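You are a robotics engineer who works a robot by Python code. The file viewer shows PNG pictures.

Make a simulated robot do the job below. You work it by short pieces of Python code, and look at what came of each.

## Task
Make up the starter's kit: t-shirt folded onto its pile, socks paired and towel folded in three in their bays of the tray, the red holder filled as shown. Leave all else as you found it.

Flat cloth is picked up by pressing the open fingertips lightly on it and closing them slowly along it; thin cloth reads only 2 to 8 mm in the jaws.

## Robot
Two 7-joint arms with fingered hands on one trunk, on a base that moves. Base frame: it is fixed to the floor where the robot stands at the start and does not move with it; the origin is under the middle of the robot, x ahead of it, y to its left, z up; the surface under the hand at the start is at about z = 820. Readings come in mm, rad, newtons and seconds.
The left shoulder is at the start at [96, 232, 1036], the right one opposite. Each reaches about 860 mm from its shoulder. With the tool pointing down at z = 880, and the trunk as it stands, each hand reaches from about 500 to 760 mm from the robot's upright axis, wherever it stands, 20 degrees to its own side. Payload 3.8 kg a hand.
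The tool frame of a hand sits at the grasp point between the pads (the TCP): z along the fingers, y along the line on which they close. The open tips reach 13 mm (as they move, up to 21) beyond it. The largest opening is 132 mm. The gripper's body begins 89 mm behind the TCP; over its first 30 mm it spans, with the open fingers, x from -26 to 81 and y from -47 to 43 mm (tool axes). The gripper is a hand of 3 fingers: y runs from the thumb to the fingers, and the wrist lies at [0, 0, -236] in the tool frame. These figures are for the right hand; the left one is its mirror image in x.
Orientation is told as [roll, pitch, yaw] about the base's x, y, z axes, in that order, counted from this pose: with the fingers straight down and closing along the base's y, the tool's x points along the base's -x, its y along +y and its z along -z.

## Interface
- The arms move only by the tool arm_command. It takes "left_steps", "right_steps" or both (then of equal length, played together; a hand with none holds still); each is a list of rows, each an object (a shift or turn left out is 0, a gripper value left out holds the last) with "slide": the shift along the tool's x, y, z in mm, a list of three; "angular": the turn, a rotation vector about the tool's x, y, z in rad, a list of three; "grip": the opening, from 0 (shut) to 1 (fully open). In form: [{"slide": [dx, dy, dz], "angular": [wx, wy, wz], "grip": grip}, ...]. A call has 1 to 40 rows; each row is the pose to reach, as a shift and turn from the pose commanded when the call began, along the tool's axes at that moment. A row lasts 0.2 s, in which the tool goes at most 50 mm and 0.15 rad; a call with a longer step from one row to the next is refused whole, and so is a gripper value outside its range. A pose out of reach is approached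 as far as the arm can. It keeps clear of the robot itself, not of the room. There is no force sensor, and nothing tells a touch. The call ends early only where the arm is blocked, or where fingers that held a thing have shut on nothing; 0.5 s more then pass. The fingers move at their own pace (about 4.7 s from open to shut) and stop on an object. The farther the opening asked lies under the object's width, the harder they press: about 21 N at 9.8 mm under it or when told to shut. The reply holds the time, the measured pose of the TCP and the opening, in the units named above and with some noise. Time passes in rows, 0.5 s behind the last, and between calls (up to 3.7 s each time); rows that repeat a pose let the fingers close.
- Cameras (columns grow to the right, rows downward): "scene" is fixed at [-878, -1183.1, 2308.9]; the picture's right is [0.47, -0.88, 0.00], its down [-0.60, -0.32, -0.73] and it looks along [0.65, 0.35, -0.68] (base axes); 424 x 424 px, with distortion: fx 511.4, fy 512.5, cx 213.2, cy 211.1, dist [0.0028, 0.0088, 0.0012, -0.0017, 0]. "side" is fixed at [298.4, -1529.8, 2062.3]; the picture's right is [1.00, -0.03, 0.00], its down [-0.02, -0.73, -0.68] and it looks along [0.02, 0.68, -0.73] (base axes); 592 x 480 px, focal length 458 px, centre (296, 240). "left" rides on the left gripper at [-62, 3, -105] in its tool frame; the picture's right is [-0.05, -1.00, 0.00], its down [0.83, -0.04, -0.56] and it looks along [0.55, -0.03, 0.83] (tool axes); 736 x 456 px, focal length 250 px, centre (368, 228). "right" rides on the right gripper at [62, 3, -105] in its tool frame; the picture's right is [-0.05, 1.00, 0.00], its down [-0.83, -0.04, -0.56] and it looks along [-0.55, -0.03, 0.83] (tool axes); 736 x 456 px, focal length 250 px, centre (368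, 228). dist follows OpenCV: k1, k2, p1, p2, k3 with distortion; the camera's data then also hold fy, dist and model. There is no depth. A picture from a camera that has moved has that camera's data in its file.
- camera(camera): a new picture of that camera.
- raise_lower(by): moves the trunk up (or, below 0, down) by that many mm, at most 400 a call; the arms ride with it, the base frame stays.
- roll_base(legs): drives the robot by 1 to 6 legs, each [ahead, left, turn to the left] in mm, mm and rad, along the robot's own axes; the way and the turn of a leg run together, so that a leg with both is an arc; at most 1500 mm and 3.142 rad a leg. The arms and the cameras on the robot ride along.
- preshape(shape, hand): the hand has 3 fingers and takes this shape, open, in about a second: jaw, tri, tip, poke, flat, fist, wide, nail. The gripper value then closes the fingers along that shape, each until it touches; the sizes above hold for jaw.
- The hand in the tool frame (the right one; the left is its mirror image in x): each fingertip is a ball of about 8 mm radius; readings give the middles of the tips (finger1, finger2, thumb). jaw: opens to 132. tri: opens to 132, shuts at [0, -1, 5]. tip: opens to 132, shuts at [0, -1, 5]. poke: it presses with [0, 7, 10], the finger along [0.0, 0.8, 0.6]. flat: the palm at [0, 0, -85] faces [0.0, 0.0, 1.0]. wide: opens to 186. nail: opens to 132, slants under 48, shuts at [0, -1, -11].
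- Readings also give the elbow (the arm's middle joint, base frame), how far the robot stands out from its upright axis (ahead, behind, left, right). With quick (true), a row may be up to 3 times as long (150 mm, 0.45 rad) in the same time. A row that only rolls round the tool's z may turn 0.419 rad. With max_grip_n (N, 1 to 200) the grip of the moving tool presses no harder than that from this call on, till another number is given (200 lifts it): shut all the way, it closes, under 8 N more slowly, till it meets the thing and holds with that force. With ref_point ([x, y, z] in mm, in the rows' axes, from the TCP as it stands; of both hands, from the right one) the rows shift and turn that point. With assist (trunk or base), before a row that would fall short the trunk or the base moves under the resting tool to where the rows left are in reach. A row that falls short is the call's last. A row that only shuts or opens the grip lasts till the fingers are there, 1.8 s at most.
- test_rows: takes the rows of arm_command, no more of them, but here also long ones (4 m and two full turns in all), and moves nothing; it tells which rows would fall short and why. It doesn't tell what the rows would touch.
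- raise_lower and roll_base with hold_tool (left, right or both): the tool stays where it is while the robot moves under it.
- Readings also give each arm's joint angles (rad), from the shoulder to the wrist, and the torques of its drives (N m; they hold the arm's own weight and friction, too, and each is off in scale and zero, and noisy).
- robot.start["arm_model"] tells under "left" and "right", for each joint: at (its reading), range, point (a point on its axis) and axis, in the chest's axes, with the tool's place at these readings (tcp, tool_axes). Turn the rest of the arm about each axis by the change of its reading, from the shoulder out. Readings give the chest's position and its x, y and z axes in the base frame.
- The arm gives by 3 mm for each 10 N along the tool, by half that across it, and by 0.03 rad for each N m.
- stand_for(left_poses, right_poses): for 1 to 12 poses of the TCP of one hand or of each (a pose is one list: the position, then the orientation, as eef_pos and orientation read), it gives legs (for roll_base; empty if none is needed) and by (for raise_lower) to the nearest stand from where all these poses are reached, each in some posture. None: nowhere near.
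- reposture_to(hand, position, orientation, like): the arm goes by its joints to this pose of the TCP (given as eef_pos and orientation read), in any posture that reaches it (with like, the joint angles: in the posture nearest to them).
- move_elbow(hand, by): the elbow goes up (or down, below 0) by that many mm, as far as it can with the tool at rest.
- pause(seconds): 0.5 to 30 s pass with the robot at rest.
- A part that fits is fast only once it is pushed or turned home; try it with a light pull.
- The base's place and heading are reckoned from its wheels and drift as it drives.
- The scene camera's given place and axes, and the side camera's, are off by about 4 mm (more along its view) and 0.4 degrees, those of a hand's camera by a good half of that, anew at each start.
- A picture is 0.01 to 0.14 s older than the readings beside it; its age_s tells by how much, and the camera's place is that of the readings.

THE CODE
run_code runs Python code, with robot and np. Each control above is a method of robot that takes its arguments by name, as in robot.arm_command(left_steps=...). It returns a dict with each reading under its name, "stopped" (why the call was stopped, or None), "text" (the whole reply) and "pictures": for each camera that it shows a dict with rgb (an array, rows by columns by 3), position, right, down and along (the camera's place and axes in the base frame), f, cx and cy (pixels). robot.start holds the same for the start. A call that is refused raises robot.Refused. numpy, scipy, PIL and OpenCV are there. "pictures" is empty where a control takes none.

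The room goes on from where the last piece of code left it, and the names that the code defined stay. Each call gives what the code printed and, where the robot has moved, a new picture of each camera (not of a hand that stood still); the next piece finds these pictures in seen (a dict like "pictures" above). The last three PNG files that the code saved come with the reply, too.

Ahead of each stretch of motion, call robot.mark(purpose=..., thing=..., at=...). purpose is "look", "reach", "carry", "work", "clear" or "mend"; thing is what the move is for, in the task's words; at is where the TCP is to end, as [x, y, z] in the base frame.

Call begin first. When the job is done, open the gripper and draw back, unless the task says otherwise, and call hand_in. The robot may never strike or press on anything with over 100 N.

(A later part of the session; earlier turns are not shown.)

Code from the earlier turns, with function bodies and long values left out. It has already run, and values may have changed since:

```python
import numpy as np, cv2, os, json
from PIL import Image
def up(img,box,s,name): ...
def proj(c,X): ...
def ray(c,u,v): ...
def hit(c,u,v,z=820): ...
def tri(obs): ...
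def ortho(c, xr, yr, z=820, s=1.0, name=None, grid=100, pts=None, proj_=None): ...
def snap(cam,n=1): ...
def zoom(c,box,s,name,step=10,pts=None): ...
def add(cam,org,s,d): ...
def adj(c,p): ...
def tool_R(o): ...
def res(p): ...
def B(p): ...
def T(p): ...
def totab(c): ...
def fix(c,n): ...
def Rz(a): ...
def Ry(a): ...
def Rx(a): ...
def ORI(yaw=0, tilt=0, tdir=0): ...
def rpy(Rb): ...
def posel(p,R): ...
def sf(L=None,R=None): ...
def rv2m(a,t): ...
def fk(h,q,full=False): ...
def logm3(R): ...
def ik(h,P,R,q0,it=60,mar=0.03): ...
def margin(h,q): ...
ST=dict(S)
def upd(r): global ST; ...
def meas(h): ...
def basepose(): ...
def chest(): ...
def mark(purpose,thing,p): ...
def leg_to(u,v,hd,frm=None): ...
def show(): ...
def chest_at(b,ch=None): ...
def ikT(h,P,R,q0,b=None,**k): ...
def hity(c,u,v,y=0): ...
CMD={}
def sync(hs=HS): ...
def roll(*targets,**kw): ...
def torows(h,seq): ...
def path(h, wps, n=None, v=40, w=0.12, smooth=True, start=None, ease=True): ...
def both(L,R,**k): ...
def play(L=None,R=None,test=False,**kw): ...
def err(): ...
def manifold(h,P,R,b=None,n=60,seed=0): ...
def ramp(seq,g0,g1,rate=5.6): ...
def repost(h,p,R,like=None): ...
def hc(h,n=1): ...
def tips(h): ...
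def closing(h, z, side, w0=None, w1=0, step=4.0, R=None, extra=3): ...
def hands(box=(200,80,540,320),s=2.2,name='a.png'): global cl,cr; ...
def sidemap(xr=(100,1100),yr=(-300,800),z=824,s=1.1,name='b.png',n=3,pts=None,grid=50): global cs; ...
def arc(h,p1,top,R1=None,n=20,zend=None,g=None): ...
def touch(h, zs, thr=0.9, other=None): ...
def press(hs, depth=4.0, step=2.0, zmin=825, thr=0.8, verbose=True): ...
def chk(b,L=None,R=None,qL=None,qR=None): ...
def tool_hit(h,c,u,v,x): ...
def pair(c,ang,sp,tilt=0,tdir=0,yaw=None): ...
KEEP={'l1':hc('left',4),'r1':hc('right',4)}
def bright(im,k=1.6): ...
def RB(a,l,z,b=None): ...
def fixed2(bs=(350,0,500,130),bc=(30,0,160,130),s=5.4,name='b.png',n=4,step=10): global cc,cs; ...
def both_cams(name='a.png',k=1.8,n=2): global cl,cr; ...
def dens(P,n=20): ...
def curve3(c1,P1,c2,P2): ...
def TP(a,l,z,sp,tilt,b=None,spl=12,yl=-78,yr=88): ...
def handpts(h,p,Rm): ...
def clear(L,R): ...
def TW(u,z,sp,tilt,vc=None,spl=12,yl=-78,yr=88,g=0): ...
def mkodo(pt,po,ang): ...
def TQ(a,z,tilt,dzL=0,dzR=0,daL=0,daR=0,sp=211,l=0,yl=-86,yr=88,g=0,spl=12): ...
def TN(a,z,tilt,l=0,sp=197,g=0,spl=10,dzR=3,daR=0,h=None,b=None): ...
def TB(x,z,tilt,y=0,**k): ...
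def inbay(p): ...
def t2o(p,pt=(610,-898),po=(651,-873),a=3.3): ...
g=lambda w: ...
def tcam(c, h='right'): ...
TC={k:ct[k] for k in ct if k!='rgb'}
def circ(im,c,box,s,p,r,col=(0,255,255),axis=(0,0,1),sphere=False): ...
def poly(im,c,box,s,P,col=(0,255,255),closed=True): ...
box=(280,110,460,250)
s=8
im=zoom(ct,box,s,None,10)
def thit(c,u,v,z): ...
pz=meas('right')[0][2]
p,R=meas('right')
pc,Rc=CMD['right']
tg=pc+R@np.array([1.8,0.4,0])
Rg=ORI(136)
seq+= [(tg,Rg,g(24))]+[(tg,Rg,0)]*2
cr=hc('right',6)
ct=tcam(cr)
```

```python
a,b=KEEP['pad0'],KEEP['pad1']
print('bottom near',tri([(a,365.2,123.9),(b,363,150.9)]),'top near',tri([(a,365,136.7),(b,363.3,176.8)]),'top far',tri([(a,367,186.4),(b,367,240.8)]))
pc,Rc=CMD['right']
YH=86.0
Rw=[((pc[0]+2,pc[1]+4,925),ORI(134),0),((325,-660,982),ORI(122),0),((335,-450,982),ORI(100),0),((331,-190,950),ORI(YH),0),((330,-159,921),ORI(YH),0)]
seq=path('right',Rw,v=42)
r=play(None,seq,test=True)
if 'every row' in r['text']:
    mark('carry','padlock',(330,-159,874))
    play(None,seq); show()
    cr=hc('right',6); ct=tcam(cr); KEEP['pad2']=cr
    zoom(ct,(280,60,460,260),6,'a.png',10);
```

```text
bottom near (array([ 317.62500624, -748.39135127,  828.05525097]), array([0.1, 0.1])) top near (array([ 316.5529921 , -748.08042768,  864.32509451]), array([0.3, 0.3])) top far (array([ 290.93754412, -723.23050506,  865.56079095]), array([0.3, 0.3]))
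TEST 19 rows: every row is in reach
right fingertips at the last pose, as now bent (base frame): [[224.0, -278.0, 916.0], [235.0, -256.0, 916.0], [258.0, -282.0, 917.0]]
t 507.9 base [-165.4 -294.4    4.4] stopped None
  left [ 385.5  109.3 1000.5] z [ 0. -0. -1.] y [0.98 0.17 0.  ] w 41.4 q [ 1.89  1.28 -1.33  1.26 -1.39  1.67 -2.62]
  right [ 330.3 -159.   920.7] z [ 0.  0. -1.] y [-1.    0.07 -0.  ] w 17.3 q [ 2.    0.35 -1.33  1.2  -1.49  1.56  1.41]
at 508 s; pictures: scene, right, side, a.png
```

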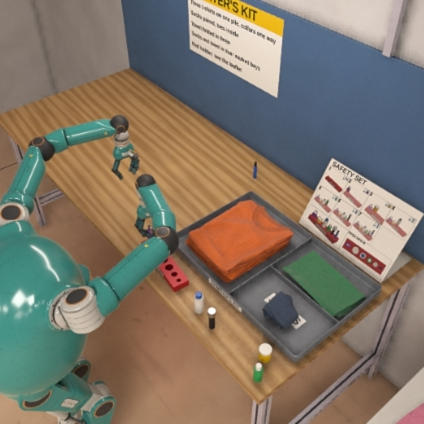

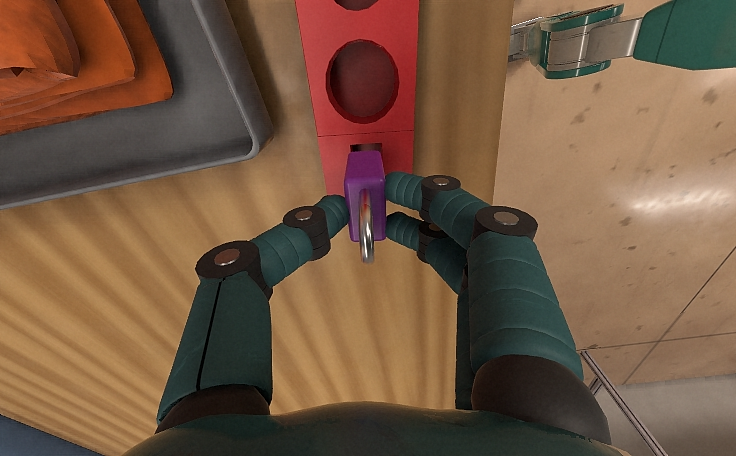

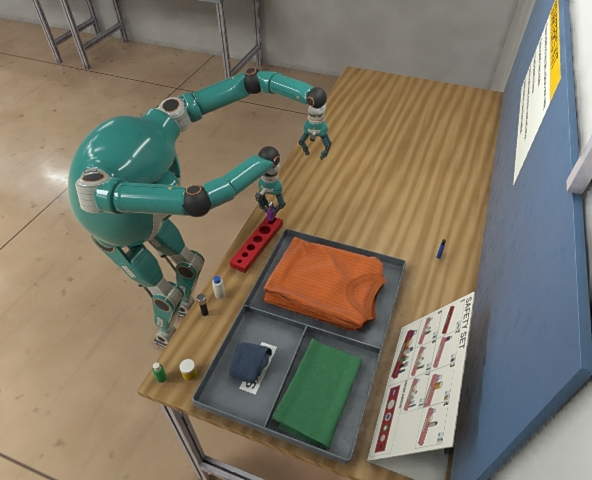

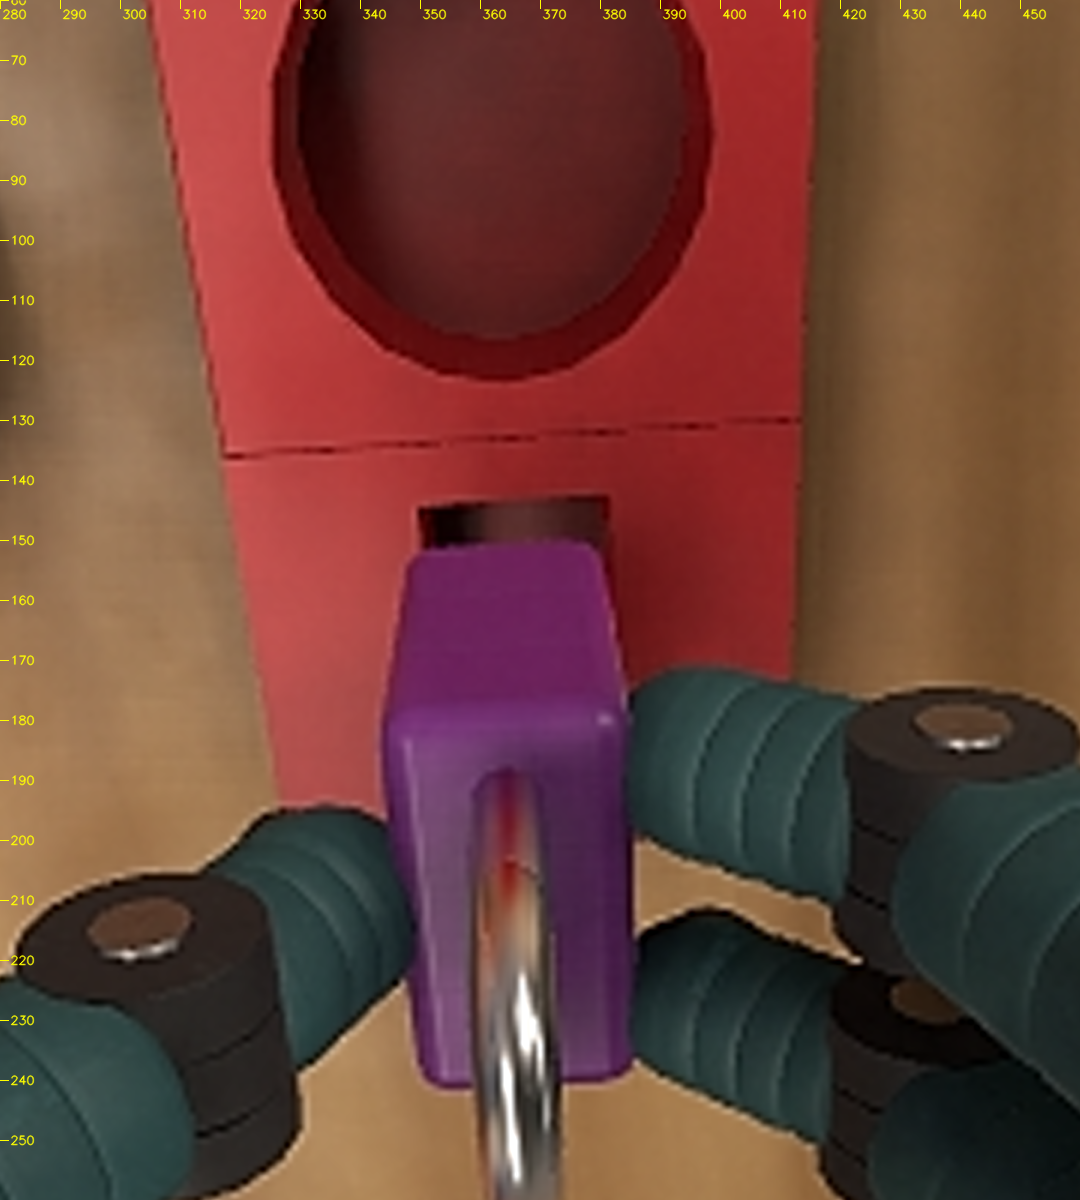

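```python
pz=meas('right')[0][2]
for hz in (851,855,858):
    d=pz-hz
    s1,s2=thit(ct,349.4,144.5,d),thit(ct,381.7,142.7,d)
    w1,w2=thit(ct,317.2,136.2,d),thit(ct,413.5,130,d)
    e1,e2=thit(ct,305,61,d),thit(ct,326.6,194,d); f1,f2=thit(ct,416.5,61,d),thit(ct,411.7,172,d)
    print(hz,'slot',s1.round(1),s2.round(1),'width',np.linalg.norm(w1-w2).round(1),'dirs',np.degrees(np.arctan2((e1-e2)[1],(e1-e2)[0])).round(1),np.degrees(np.arctan2((f1-f2)[1],(f1-f2)[0])).round(1))
for bz in (38,41,44):
    print(bz,'bottom',thit(ct,347.4,152.0,bz).round(1),thit(ct,379.7,150.2,bz).round(1))
print('top',np.round([thit(ct,u,v,1) for u,v in [(343.7,178),(384.5,176.3),(385.8,240),(349.8,241.6)]],1))
# the holder's top from two views of the same camera
hr0=KEEP['hr0']
print(np.linalg.norm(hit(hr0,145,173.5,855)-hit(hr0,235.3,174,855)))
```

```text
851 slot [ 14.  -11.5  69.7] [14.1 10.6 69.7] width 64.4 dirs -0.2 -0.2
855 slot [ 15.1 -11.2  65.7] [15.1 10.4 65.7] width 62.9 dirs -0.2 -0.2
858 slot [ 15.9 -10.9  62.7] [15.9 10.3 62.7] width 61.8 dirs -0.2 -0.2
38 bottom [ 18.4 -10.3  38. ] [18.5  8.1 38. ]
41 bottom [ 17.5 -10.5  41. ] [17.6  8.2 41. ]
44 bottom [ 16.6 -10.8  44. ] [16.7  8.3 44. ]
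top [[ 18.   -9.4   1. ]
 [ 17.9   8.8   1. ]
 [-17.4   9.    1. ]
 [-17.5  -9.9   1. ]]
62.325536844683924
at 508 s; pictures: none, as the robot has not moved
```

```python
p,R=meas('right'); pc,Rc=CMD['right']
tg=pc+Rc@np.array([-3.4,0.75,0]); tg[2]=902
seq=path('right',[(tg,Rc,0)],v=10)
play(None,seq); show()
cr=hc('right',6); ct=tcam(cr); KEEP['pad3']=cr
zoom(ct,(310,110,420,200),12,'a.png',10);
```

```text
t 509.1 base [-165.4 -294.4    4.4] stopped None
  left [ 385.5  109.4 1000.4] z [ 0. -0. -1.] y [0.98 0.17 0.  ] w 41.4 q [ 1.89  1.28 -1.33  1.26 -1.39  1.67 -2.62]
  right [ 329.6 -156.1  901.8] z [ 0.  0. -1.] y [-1.    0.07  0.  ] w 17.3 q [ 1.98  0.33 -1.35  1.19 -1.51  1.53  1.42]
at 509 s; pictures: scene, right, side, a.png
```

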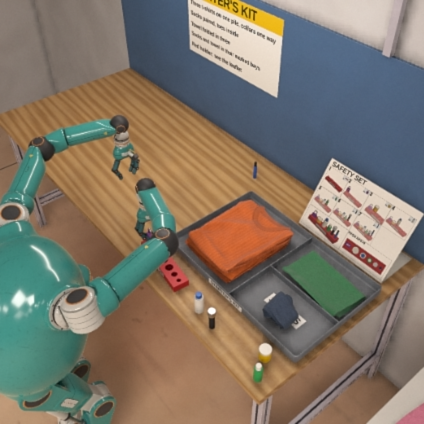

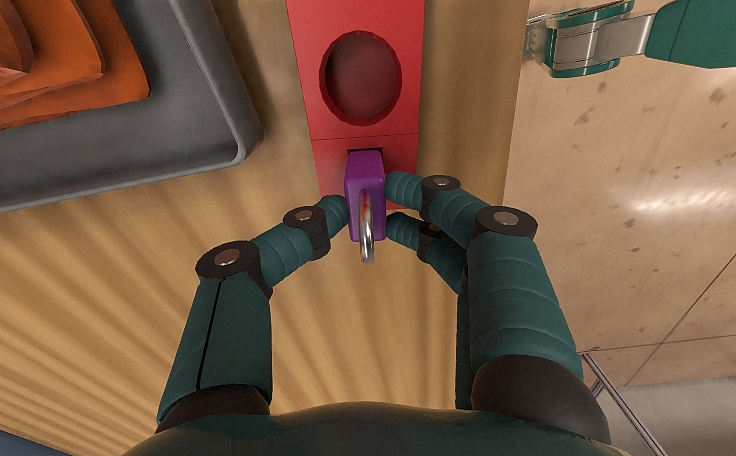

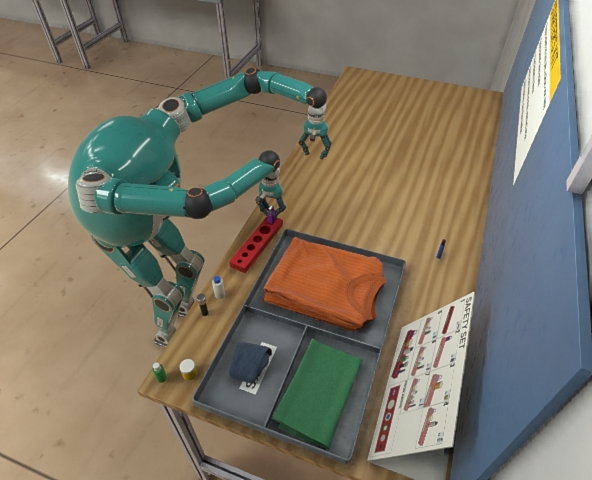

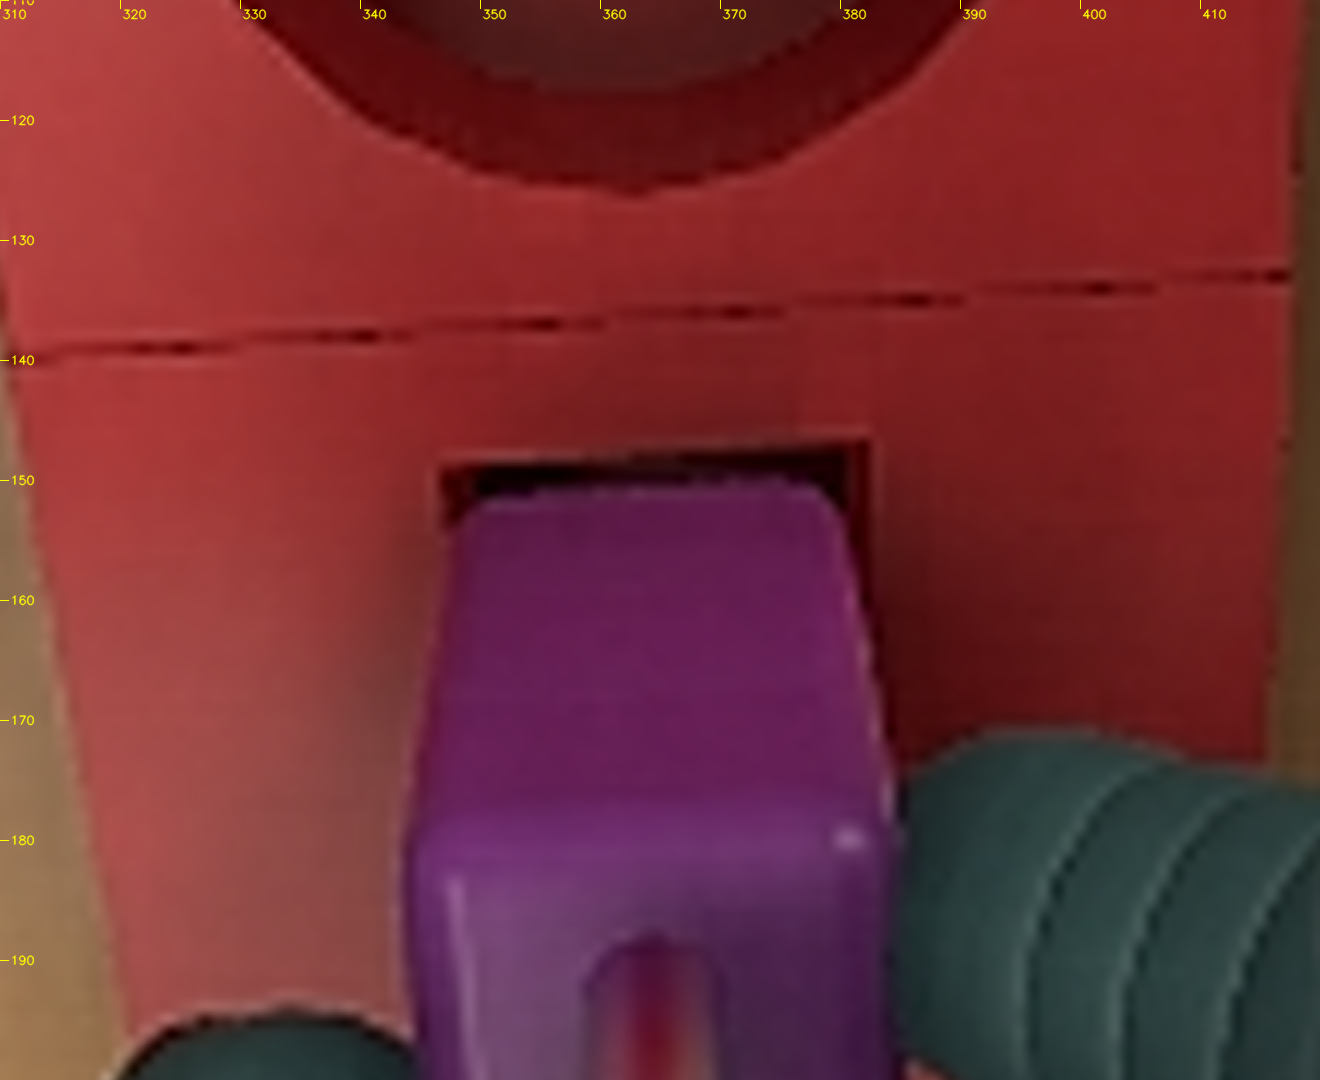

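```python
pz=meas('right')[0][2]; d=pz-856
s1,s2=thit(ct,346.5,148.8,d),thit(ct,382.7,146.6,d); print(s1,s2,np.linalg.norm(thit(ct,310.7,140,d)-thit(ct,417.7,132.7,d)))
dx=(s1[0]+s2[0])/2-18.85-0.0; dy=(s1[1]+s2[1])/2+1.15; print(dx,dy)
pc,Rc=CMD['right']
tg=pc+Rc@np.array([np.clip(dx,-1.5,1.5),np.clip(dy,-1,1),0])
seq=[(np.r_[tg[:2],z],Rc,0) for z in (900.5,898,895,891,886,881,877,875)]
play(None,seq); show(); print(ST['right_joint torques'])
cr=hc('right',6); ct=tcam(cr); KEEP['pad4']=cr
zoom(ct,(280,110,460,290),6,'a.png',10);
```

```text
[ 17.78761129 -11.50159807  45.8       ] [17.94171786 10.08210623 45.8       ] 62.275686668091474
-0.9853354213945344 0.4402540816621099
t 511.0 base [-165.4 -294.4    4.4] stopped None
  left [ 384.8  108.4 1000.4] z [ 0. -0. -1.] y [0.98 0.17 0.  ] w 41.4 q [ 1.89  1.28 -1.33  1.26 -1.39  1.67 -2.62]
  right [ 330.4 -159.4  879.6] z [-0. -0. -1.] y [-1.    0.07  0.  ] w 17.6 q [ 1.94  0.32 -1.37  1.18 -1.53  1.5   1.41]
[9.49, -0.37, 6.94, 0.01, -0.24, -3.06, 0.29]
at 511 s; pictures: scene, right, side, a.png
```

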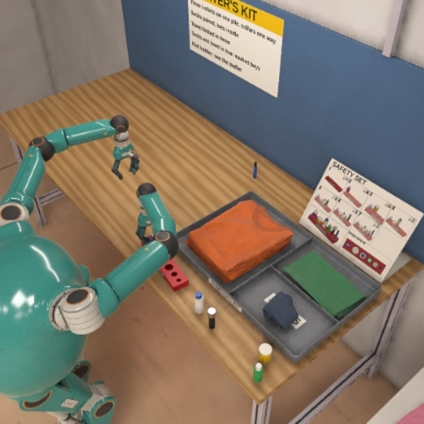

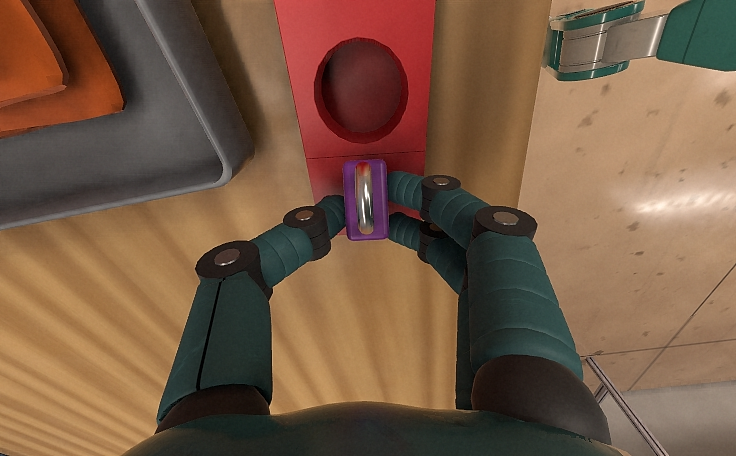

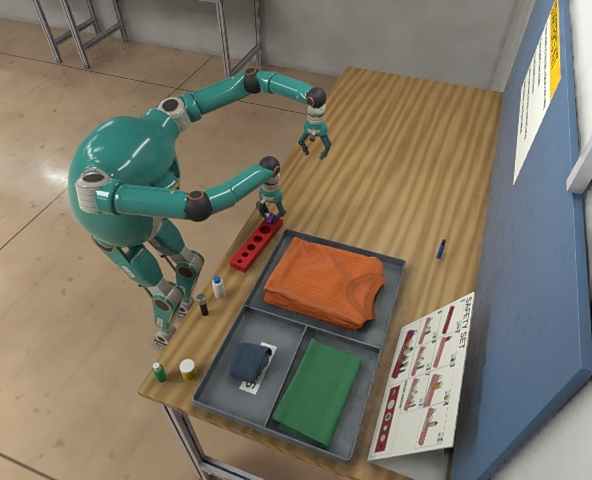

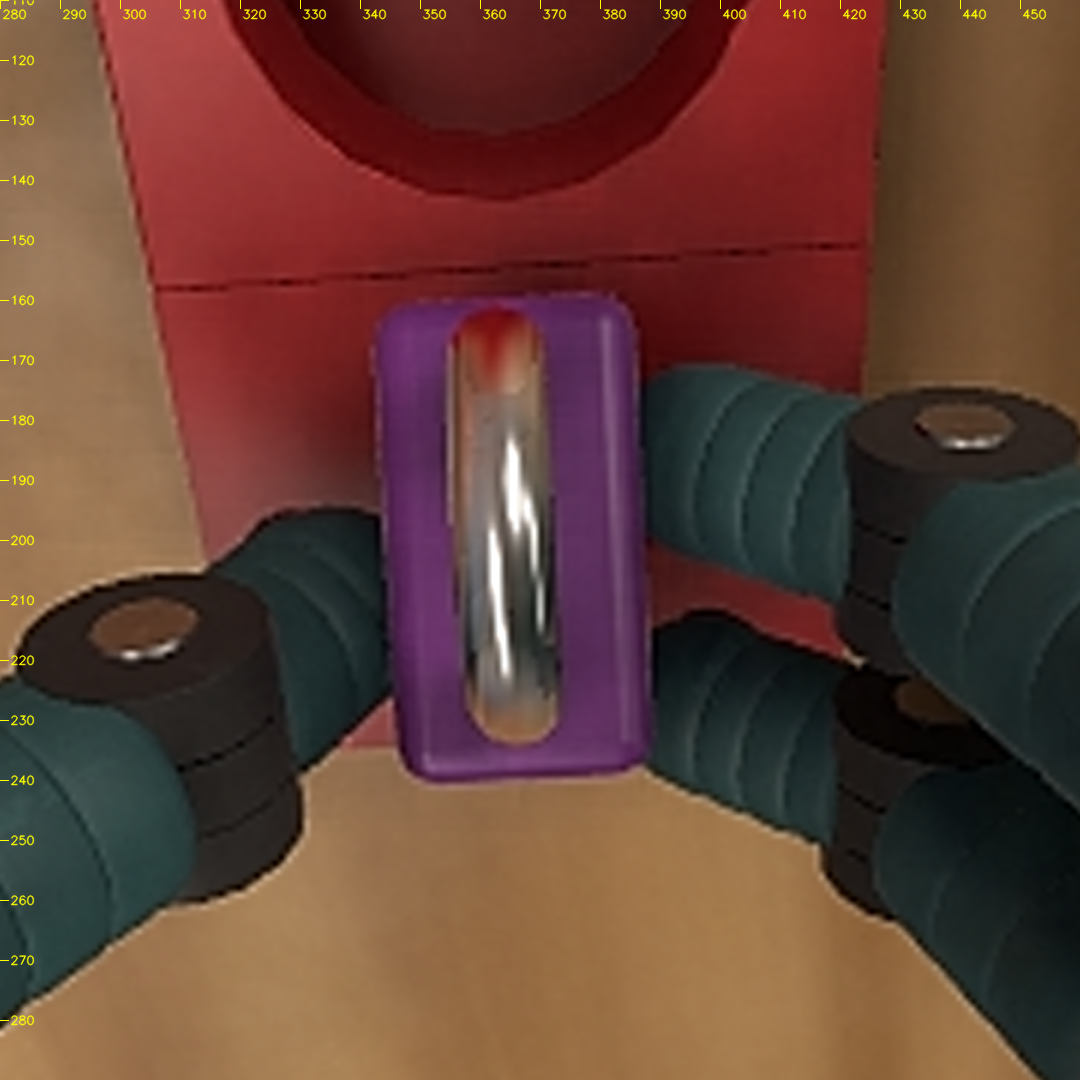

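```python
fixed2(bs=(250,190,300,240),bc=(130,205,180,265),s=15,n=10,step=5)
im=np.array(Image.open('b.png')); Image.fromarray(np.clip(im*1.4,0,255).astype(np.uint8)).save('b.png')
pz=meas('right')[0][2]
for hz in (855,856,857):
    d=pz-hz
    w1,w2=thit(ct,305.7,158.3,d),thit(ct,424.3,150.4,d); print(hz,w1.round(1),w2.round(1),np.linalg.norm(w1-w2).round(1),'end',thit(ct,340,234.5,d).round(1))
c3=KEEP['pad3']
print('seam before',hit(c3,310.7,140,856),hit(c3,417.7,132.7,856),'now',hit(cr,305.7,158.3,856),hit(cr,424.3,150.4,856))
print('end before',hit(c3,400,208.5,856),'now',hit(cr,340,234.5,856))
# top face: near edge (343..386,160), far edge (347..388.5,239); true width 18.5
for (u1,u2,v) in [(342.3,386.2,165),(346.3,388.6,234)]:
    dep=18.5*250.5/(u2-u1); d=ray(ct,(u1+u2)/2,v); print(ct['position']+d*dep/(d@ct['along']))
for (u1,u2,v) in [(343.6,384.6,182),(349.3,385.6,236)]:
    dep=18.5*250.5/(u2-u1); d=ray(ct,(u1+u2)/2,v); print('before',ct['position']+d*dep/(d@ct['along']))
```

```text
855 [ 20.2 -31.1  24.6] [21.1 30.6 24.6] 61.7 end [-29.3 -18.7  24.6]
856 [ 20.5 -30.8  23.6] [21.4 30.4 23.6] 61.2 end [-28.6 -18.5  23.6]
857 [ 20.8 -30.5  22.6] [21.7 30.2 22.6] 60.7 end [-27.9 -18.4  22.6]
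seam before [ 359.90871489 -181.97010613  856.        ] [ 297.74919556 -178.69900615  856.        ] now [ 359.6668784  -182.02482581  856.        ] [ 298.56297265 -178.67379387  856.        ]
end before [ 310.22906106 -129.84158611  856.        ] now [ 350.82284576 -132.23626155  856.        ]
[24.43762112  0.24616569 -2.08765003]
[ -2.08068285   0.22803622 -14.95348544]
before [15.4968322 -0.4043751  0.9084286]
before [-13.32026318  -0.42141975  -0.69628608]
at 511 s; pictures: b.png
```

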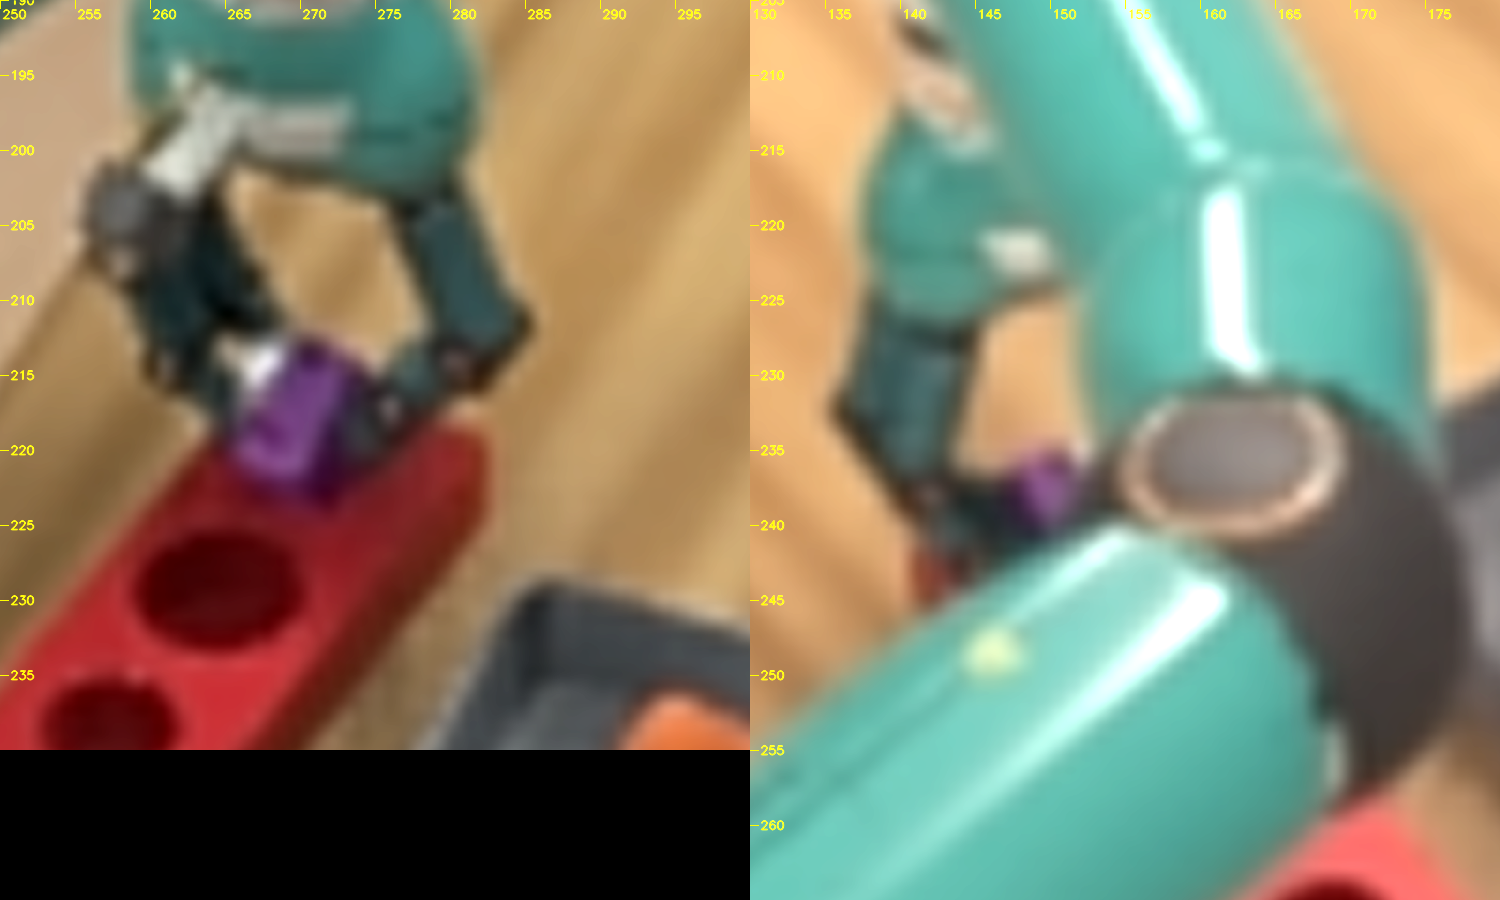

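```python
from scipy.optimize import least_squares
def camt(c,p,R):
    c=dict(c); c['position']=R.T@(c['position']-p)
    for k in ('right','down','along'): c[k]=R.T@np.array(c[k])
    return c
def withimg(c): 
    d=dict(TC); d['rgb']=c['rgb']; return d
# 2-D model in the tool's x-z plane. params: L,H,r,Rs(outer),hs ; pose: x0,z0 (top centre),theta
def sil(x0,z0,th,L,H,r,Ro,hs,y=-0.5):
    ea=np.array([np.cos(th),0,np.sin(th)]); eb=np.array([-np.sin(th),0,np.cos(th)]); o=np.array([x0,y,z0])
    t=np.linspace(0,2*np.pi,720)
    def ext(ca,cb,rr):
        P=o+np.outer(ca+rr*np.cos(t),ea)+np.outer(cb+rr*np.sin(t),eb); v=proj(TC,P)[:,1]; return v.min(),v.max()
    return dict(nt=ext(L/2-r,r,r),ft=ext(-L/2+r,r,r),nb=ext(L/2-r,H-r,r),sh=ext(0,-hs,Ro),leg=proj(TC,o+Ro*ea)[1],legf=proj(TC,o-Ro*ea)[1])
dz=934.2-868.4
def res(x):
    L,H,Ro,hs,xa,xb,zt,x2,z2,th=x; r=2.0
    a=sil(xa,zt+dz,0,L,H,r,Ro,hs,-2); b=sil(xb,zt,0,L,H,r,Ro,hs); c=sil(x2,z2,th,L,H,r,Ro,hs)
    return [a['nb'][0]-123.9,a['ft'][1]-186.4,a['sh'][1]-194.3,(a['leg']-144.5)*0.5,(a['nt'][0]-136.7)*0.7,
            b['nb'][0]-150.9,b['ft'][1]-240.8,b['sh'][1]-265,(b['leg']-188)*0.7,(b['nt'][0]-176.8)*0.7,(xa-xb-1.6)*0.7,(zt+H-(868.4-826))*0.3,
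            c['nt'][0]-159.4,c['ft'][1]-239.6,c['sh'][0]-161,c['sh'][1]-234]
f=least_squares(res,[35.5,42,14.3,15,1.8,0,0,11,-8,0.48]); print(np.round(f.x,2),np.degrees(f.x[-1]),np.round(f.fun,2))
PADFIT=f.x
p,R=meas('right')
for ang in (15,28):
    Rn=R@Ry(ang); print(ang,np.round(Rn[:,2],2))
    play(None,[(p+np.array([0,8,12]),Rn,0)],test=True)
```

```text
[35.65 42.98 13.32 17.31  1.31 -0.22  0.34 10.36 -6.15  0.51] 29.43922002857986 [ 0.45 -0.04 -0.39 -0.02 -0.02 -0.07  0.2   0.16 -0.08 -0.21 -0.05  0.28
  0.02 -0.02 -0.02  0.02]
15 [-0.02 -0.26 -0.97]
TEST 1 rows: every row is in reach
right fingertips at the last pose, as now bent (base frame): [[226.0, -271.0, 890.0], [237.0, -251.0, 884.0], [260.0, -275.0, 888.0]]
28 [-0.03 -0.47 -0.88]
TEST 1 rows: right hand would fall short: row 1 (row 1: the arm is stretched; short by 3.0 mm and 0.07 rad; the last pose is in reach with the trunk moved by -50.0 mm; with assist the robot looks for a place from which the rows are in reach)
right fingertips at the last pose, as now bent (base frame): [[226.0, -272.0, 893.0], [237.0, -253.0, 882.0], [260.0, -276.0, 889.0]]
at 511 s; pictures: scene, side
```

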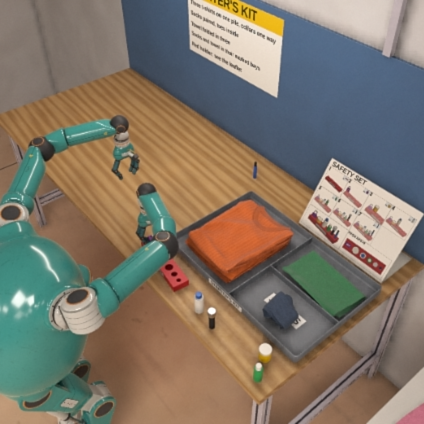

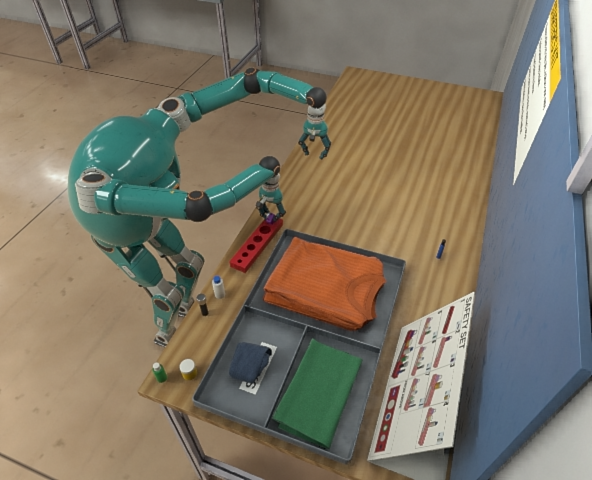

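```python
p,R=meas('right'); R0=ORI(YH)
mark('mend','padlock',(329.5,-152,905))
seq=[(p+np.array([0,0.5,1]),R0,0),(p+np.array([0,1,6]),R0,0)]
seq+=path('right',[(np.array([329.7,-153,906.]),R0@Ry(13),0)],start=seq[-1],v=8,w=0.08)
r=play(None,seq,test=True)
if 'every row' in r['text']:
    play(None,seq); show()
    r=upd(robot.raise_lower(by=-90,hold_tool='both')); show()
    print(CMD['right'][0]); sync()
    play(None,[(np.array([330,-148,877.]),R0@Ry(31),0)],test=True)
    cr=hc('right',6); ct=tcam(cr); KEEP['pad5']=cr
    zoom(ct,(280,80,460,290),6,'a.png',10);
```

```text
TEST 7 rows: every row is in reach
right fingertips at the last pose, as now bent (base frame): [[225.0, -273.0, 904.0], [236.0, -252.0, 899.0], [259.0, -276.0, 903.0]]
t 512.8 base [-165.4 -294.4    4.4] stopped None
  left [ 385.4  109.5 1000.6] z [ 0. -0. -1.] y [0.98 0.17 0.  ] w 41.4 q [ 1.89  1.28 -1.33  1.26 -1.39  1.67 -2.62]
  right [ 330.1 -153.6  906.7] z [-0.02 -0.23 -0.97] y [-1.    0.07  0.  ] w 15.8 q [ 2.06  0.12 -1.42  0.85 -1.49  1.72  1.31]
t 514.8 base [-165.4 -294.3    4.4] stopped None
  left [ 385.6  110.  1001.1] z [ 0. -0. -1.] y [0.98 0.17 0.  ] w 41.4 q [ 2.2   1.35 -1.24  1.25 -1.39  1.9  -2.6 ]
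  right [ 330.4 -153.3  906.4] z [-0.01 -0.22 -0.97] y [-1.    0.07 -0.  ] w 15.8 q [ 2.34  0.24 -1.34  0.97 -1.42  1.87  1.4 ]
[ 329.7 -153.   906. ]
TEST 1 rows: right hand would fall short: row 1 (row 1: joint 6 at its end (1 is at the shoulder); short by 3.0 mm and 0.035 rad; no clear posture reaches the last pose from here; it does with the base 100.0 mm ahead and 0.0 to the left; it does with the tool turned by [0.087, -0.227, 0.087] rad about the base axes; with assist the robot looks for a place from which the rows are in reach)
right fingertips at the last pose, as now bent (base frame): [[227.0, -268.0, 878.0], [235.0, -249.0, 866.0], [261.0, -273.0, 873.0]]
at 515 s; pictures: scene, right, side, a.png
```

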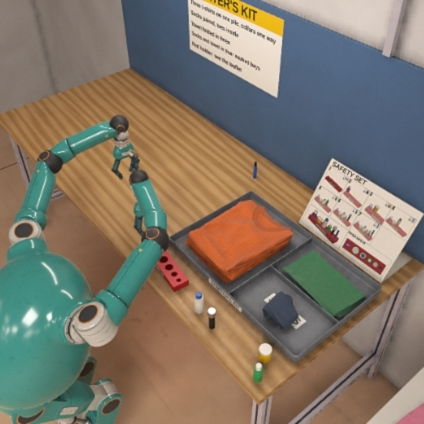

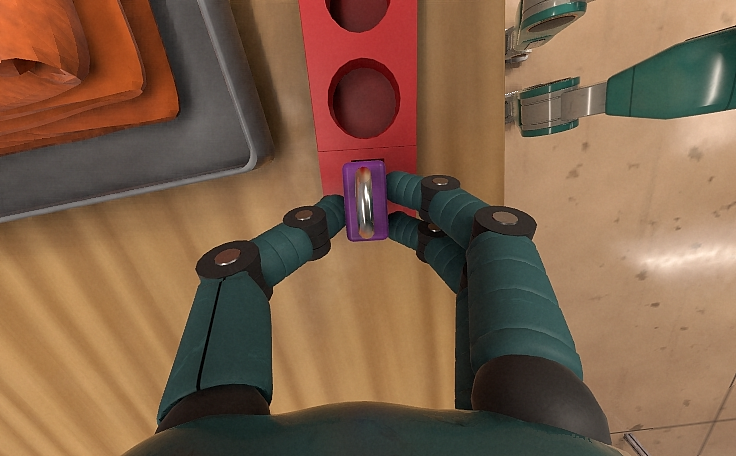

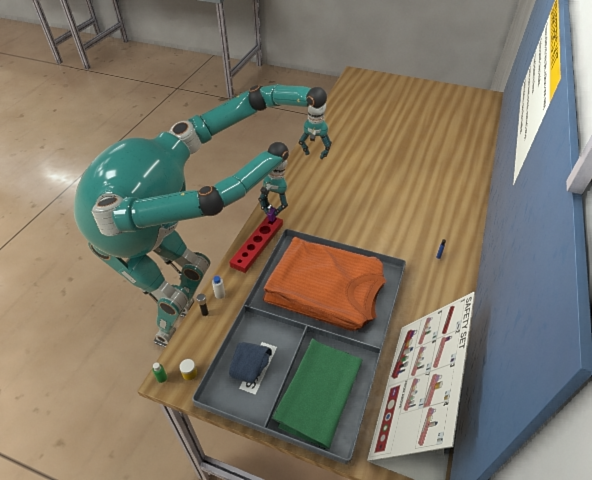

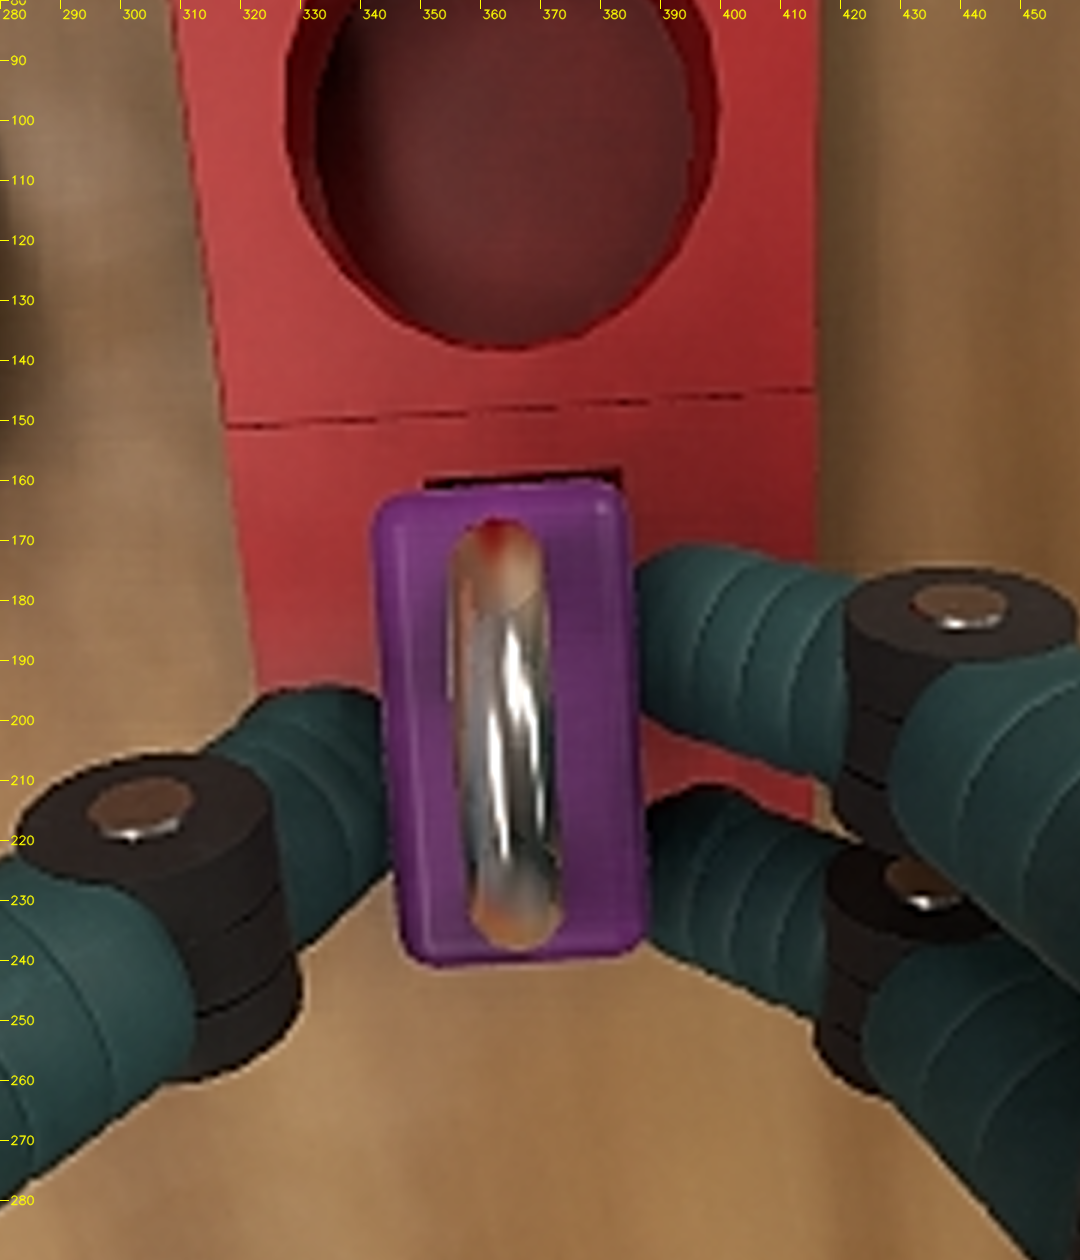

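```python
L_,H_,Ro_,hs_=PADFIT[:4]
def res2(x,o):
    c=sil(x[0],x[1],x[2],L_,H_,2.0,Ro_,hs_); return [c['nt'][0]-o[0],c['ft'][1]-o[1],c['sh'][0]-o[2],c['sh'][1]-o[3]]
f=least_squares(res2,[10,-6,0.5],args=([160.7,240.2,166.3,238.3],)); print(f.x,np.degrees(f.x[2]),f.fun)
x0,z0,th=f.x
for hz in (854,855,856):
    a,b=hit(cr,317.3,151.3,hz),hit(cr,416,144.7,hz); s1,s2=hit(cr,350.6,160,hz),hit(cr,383.5,157.8,hz)
    print(hz,np.linalg.norm(a-b).round(1),s1.round(1),s2.round(1),((a+b)/2).round(1))
yt=[thit(TC,u,v,z) for u,v,z in [(363.4,166,1),(367.4,234,-13)]]; print(np.round(yt,1))
print(np.round(meas('right')[1],3))
```

```text
[ 9.33295878 -5.66794705  0.45326526] 25.9701866209928 [ 0.01648063 -0.01714186 -0.01494592  0.01534187]
854 63.4 [ 339.4 -174.4  854. ] [ 318.  -173.1  854. ] [ 328.3 -180.5  854. ]
855 63.0 [ 339.3 -174.4  855. ] [ 318.  -173.2  855. ] [ 328.3 -180.5  855. ]
856 62.6 [ 339.2 -174.5  856. ] [ 318.1 -173.3  856. ] [ 328.3 -180.6  856. ]
[[ 23.2  -1.4   1. ]
 [ -3.2  -1.1 -13. ]]
[[-0.072 -0.997 -0.015]
 [-0.972  0.074 -0.224]
 [ 0.224 -0.002 -0.975]]
at 515 s; pictures: none, as the robot has not moved
```

```python
SC=np.array([329.97,-155.1,856.3]); ex=R0[:,0]
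corner=np.array([x0-H_*np.sin(th)+L_/2*np.cos(th),-1.2,z0+H_*np.cos(th)+L_/2*np.sin(th)]); print(corner)
def padpose(s,h,t):
    Rr=R0@Ry(np.degrees(th)-t); return (SC+ex*s+np.array([0,0,h])-Rr@corner,Rr,0)
p,R=meas('right'); print('now',(p+R@corner-SC)@R0)
seq=[padpose(*a) for a in [(12,6,13),(13.5,2,13),(14.5,-1,13),(15.5,-3,12),(17.2,-4,11)]]
r=play(None,seq+[padpose(18,-13,0)],test=True)
if 'every row' in r['text']:
    mark('mend','padlock',padpose(17.8,-13,0)[0])
    play(None,seq); show()
    p,R=meas('right'); print('now',(p+R@corner-SC)@R0, ST['right_joint torques'])
    cr=hc('right',6); ct=tcam(cr); KEEP['pad6']=cr
    zoom(ct,(280,110,460,290),6,'a.png',10);
```

```text
[ 6.53783626 -1.2        40.77910893]
now [ 13.63798594  -1.53552407 -11.8253065 ]
TEST 6 rows: every row is in reach
right fingertips at the last pose, as now bent (base frame): [[226.0, -269.0, 877.0], [235.0, -249.0, 867.0], [260.0, -273.0, 873.0]]
t 516.1 base [-165.4 -294.4    4.4] stopped None
  left [ 385.7  109.9 1000.6] z [ 0. -0. -1.] y [0.99 0.17 0.  ] w 41.4 q [ 2.22  1.35 -1.25  1.25 -1.39  1.91 -2.6 ]
  right [ 328.1 -155.5  889.1] z [-0.02 -0.26 -0.97] y [-1.    0.06  0.  ] w 15.8 q [ 2.37  0.22 -1.43  0.97 -1.36  1.84  1.38]
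now [17.33643625  0.59152547  4.93001215] [12.69, 4.44, 6.17, -0.96, -0.29, 0.16, 0.28]
at 516 s; pictures: scene, right, side, a.png
```

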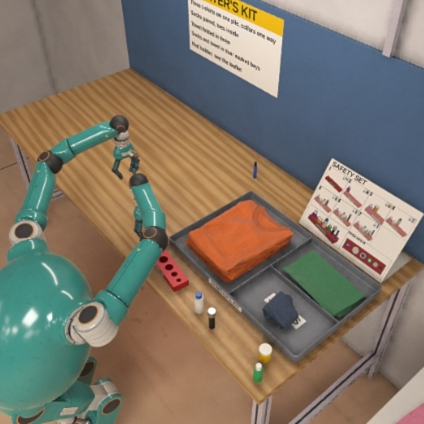

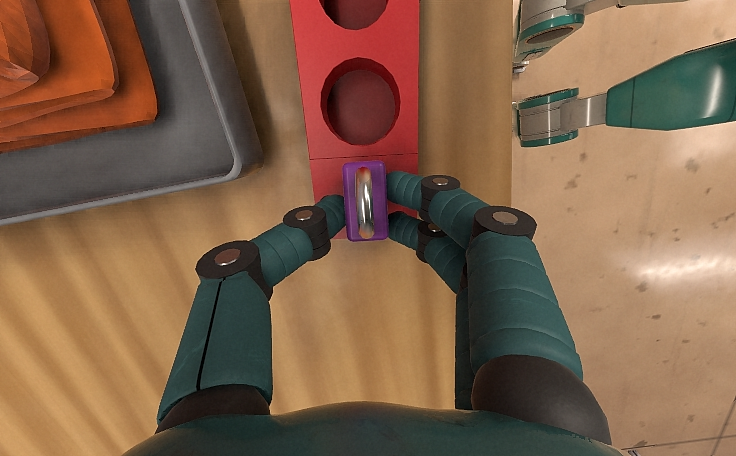

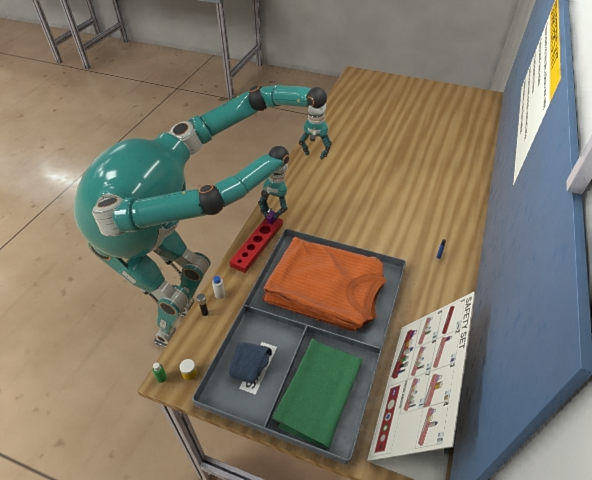

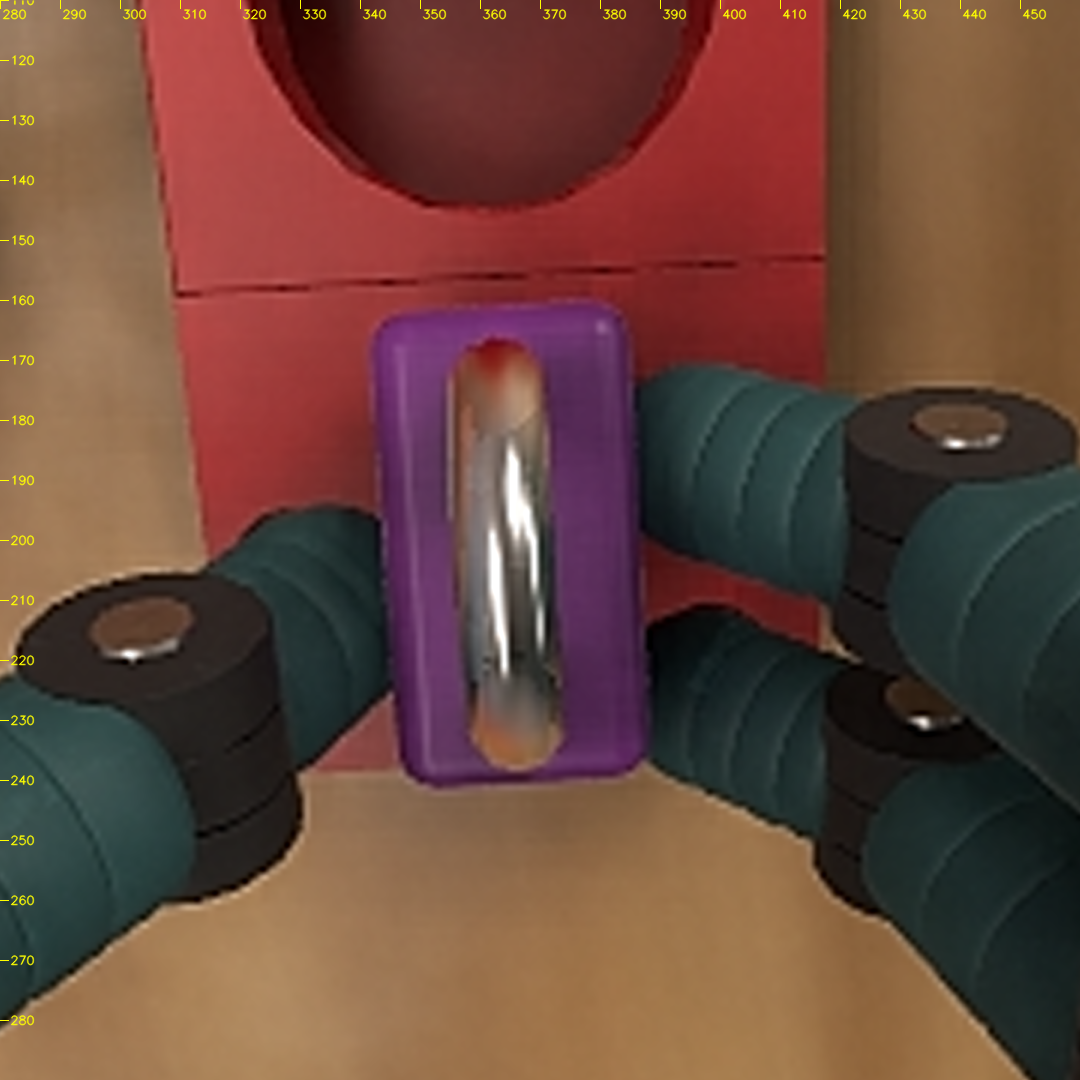

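```python
a,b=hit(cr,309,159.2,856.3),hit(cr,417.5,152.8,856.3); print((a+b)/2,np.linalg.norm(a-b))
SC=SC+np.array([0.4,0,0])
seq=[padpose(*a) for a in [(17.9,-4,10),(18.3,-4.3,8),(18.4,-5,5.5),(18.4,-6,3),(18.2,-7.5,1),(18,-10,0),(17.9,-12.5,0)]]
play(None,seq); show()
p,R=meas('right'); print('now',(p+R@corner-SC)@R0, ST['right_joint torques'])
cr=hc('right',6); ct=tcam(cr); KEEP['pad7']=cr
zoom(ct,(280,110,460,290),6,'a.png',10);
```

```text
[ 328.06251379 -180.65614063  856.3       ] 62.55912419792498
t 517.7 base [-165.4 -294.3    4.4] stopped None
  left [ 385.6  110.  1000.5] z [ 0. -0. -1.] y [0.99 0.17 0.  ] w 41.4 q [ 2.21  1.35 -1.25  1.25 -1.39  1.9  -2.6 ]
  right [ 329.3 -149.6  877.2] z [-0.03 -0.44 -0.9 ] y [-1.    0.07  0.  ] w 16.2 q [ 2.39 -0.04 -1.57  0.54 -1.37  1.97  1.18]
now [18.49859923  0.11549944 12.7617076 ] [11.52, 4.64, 3.31, -2.05, -0.58, 0.09, 0.26]
at 518 s; pictures: scene, right, side, a.png
```

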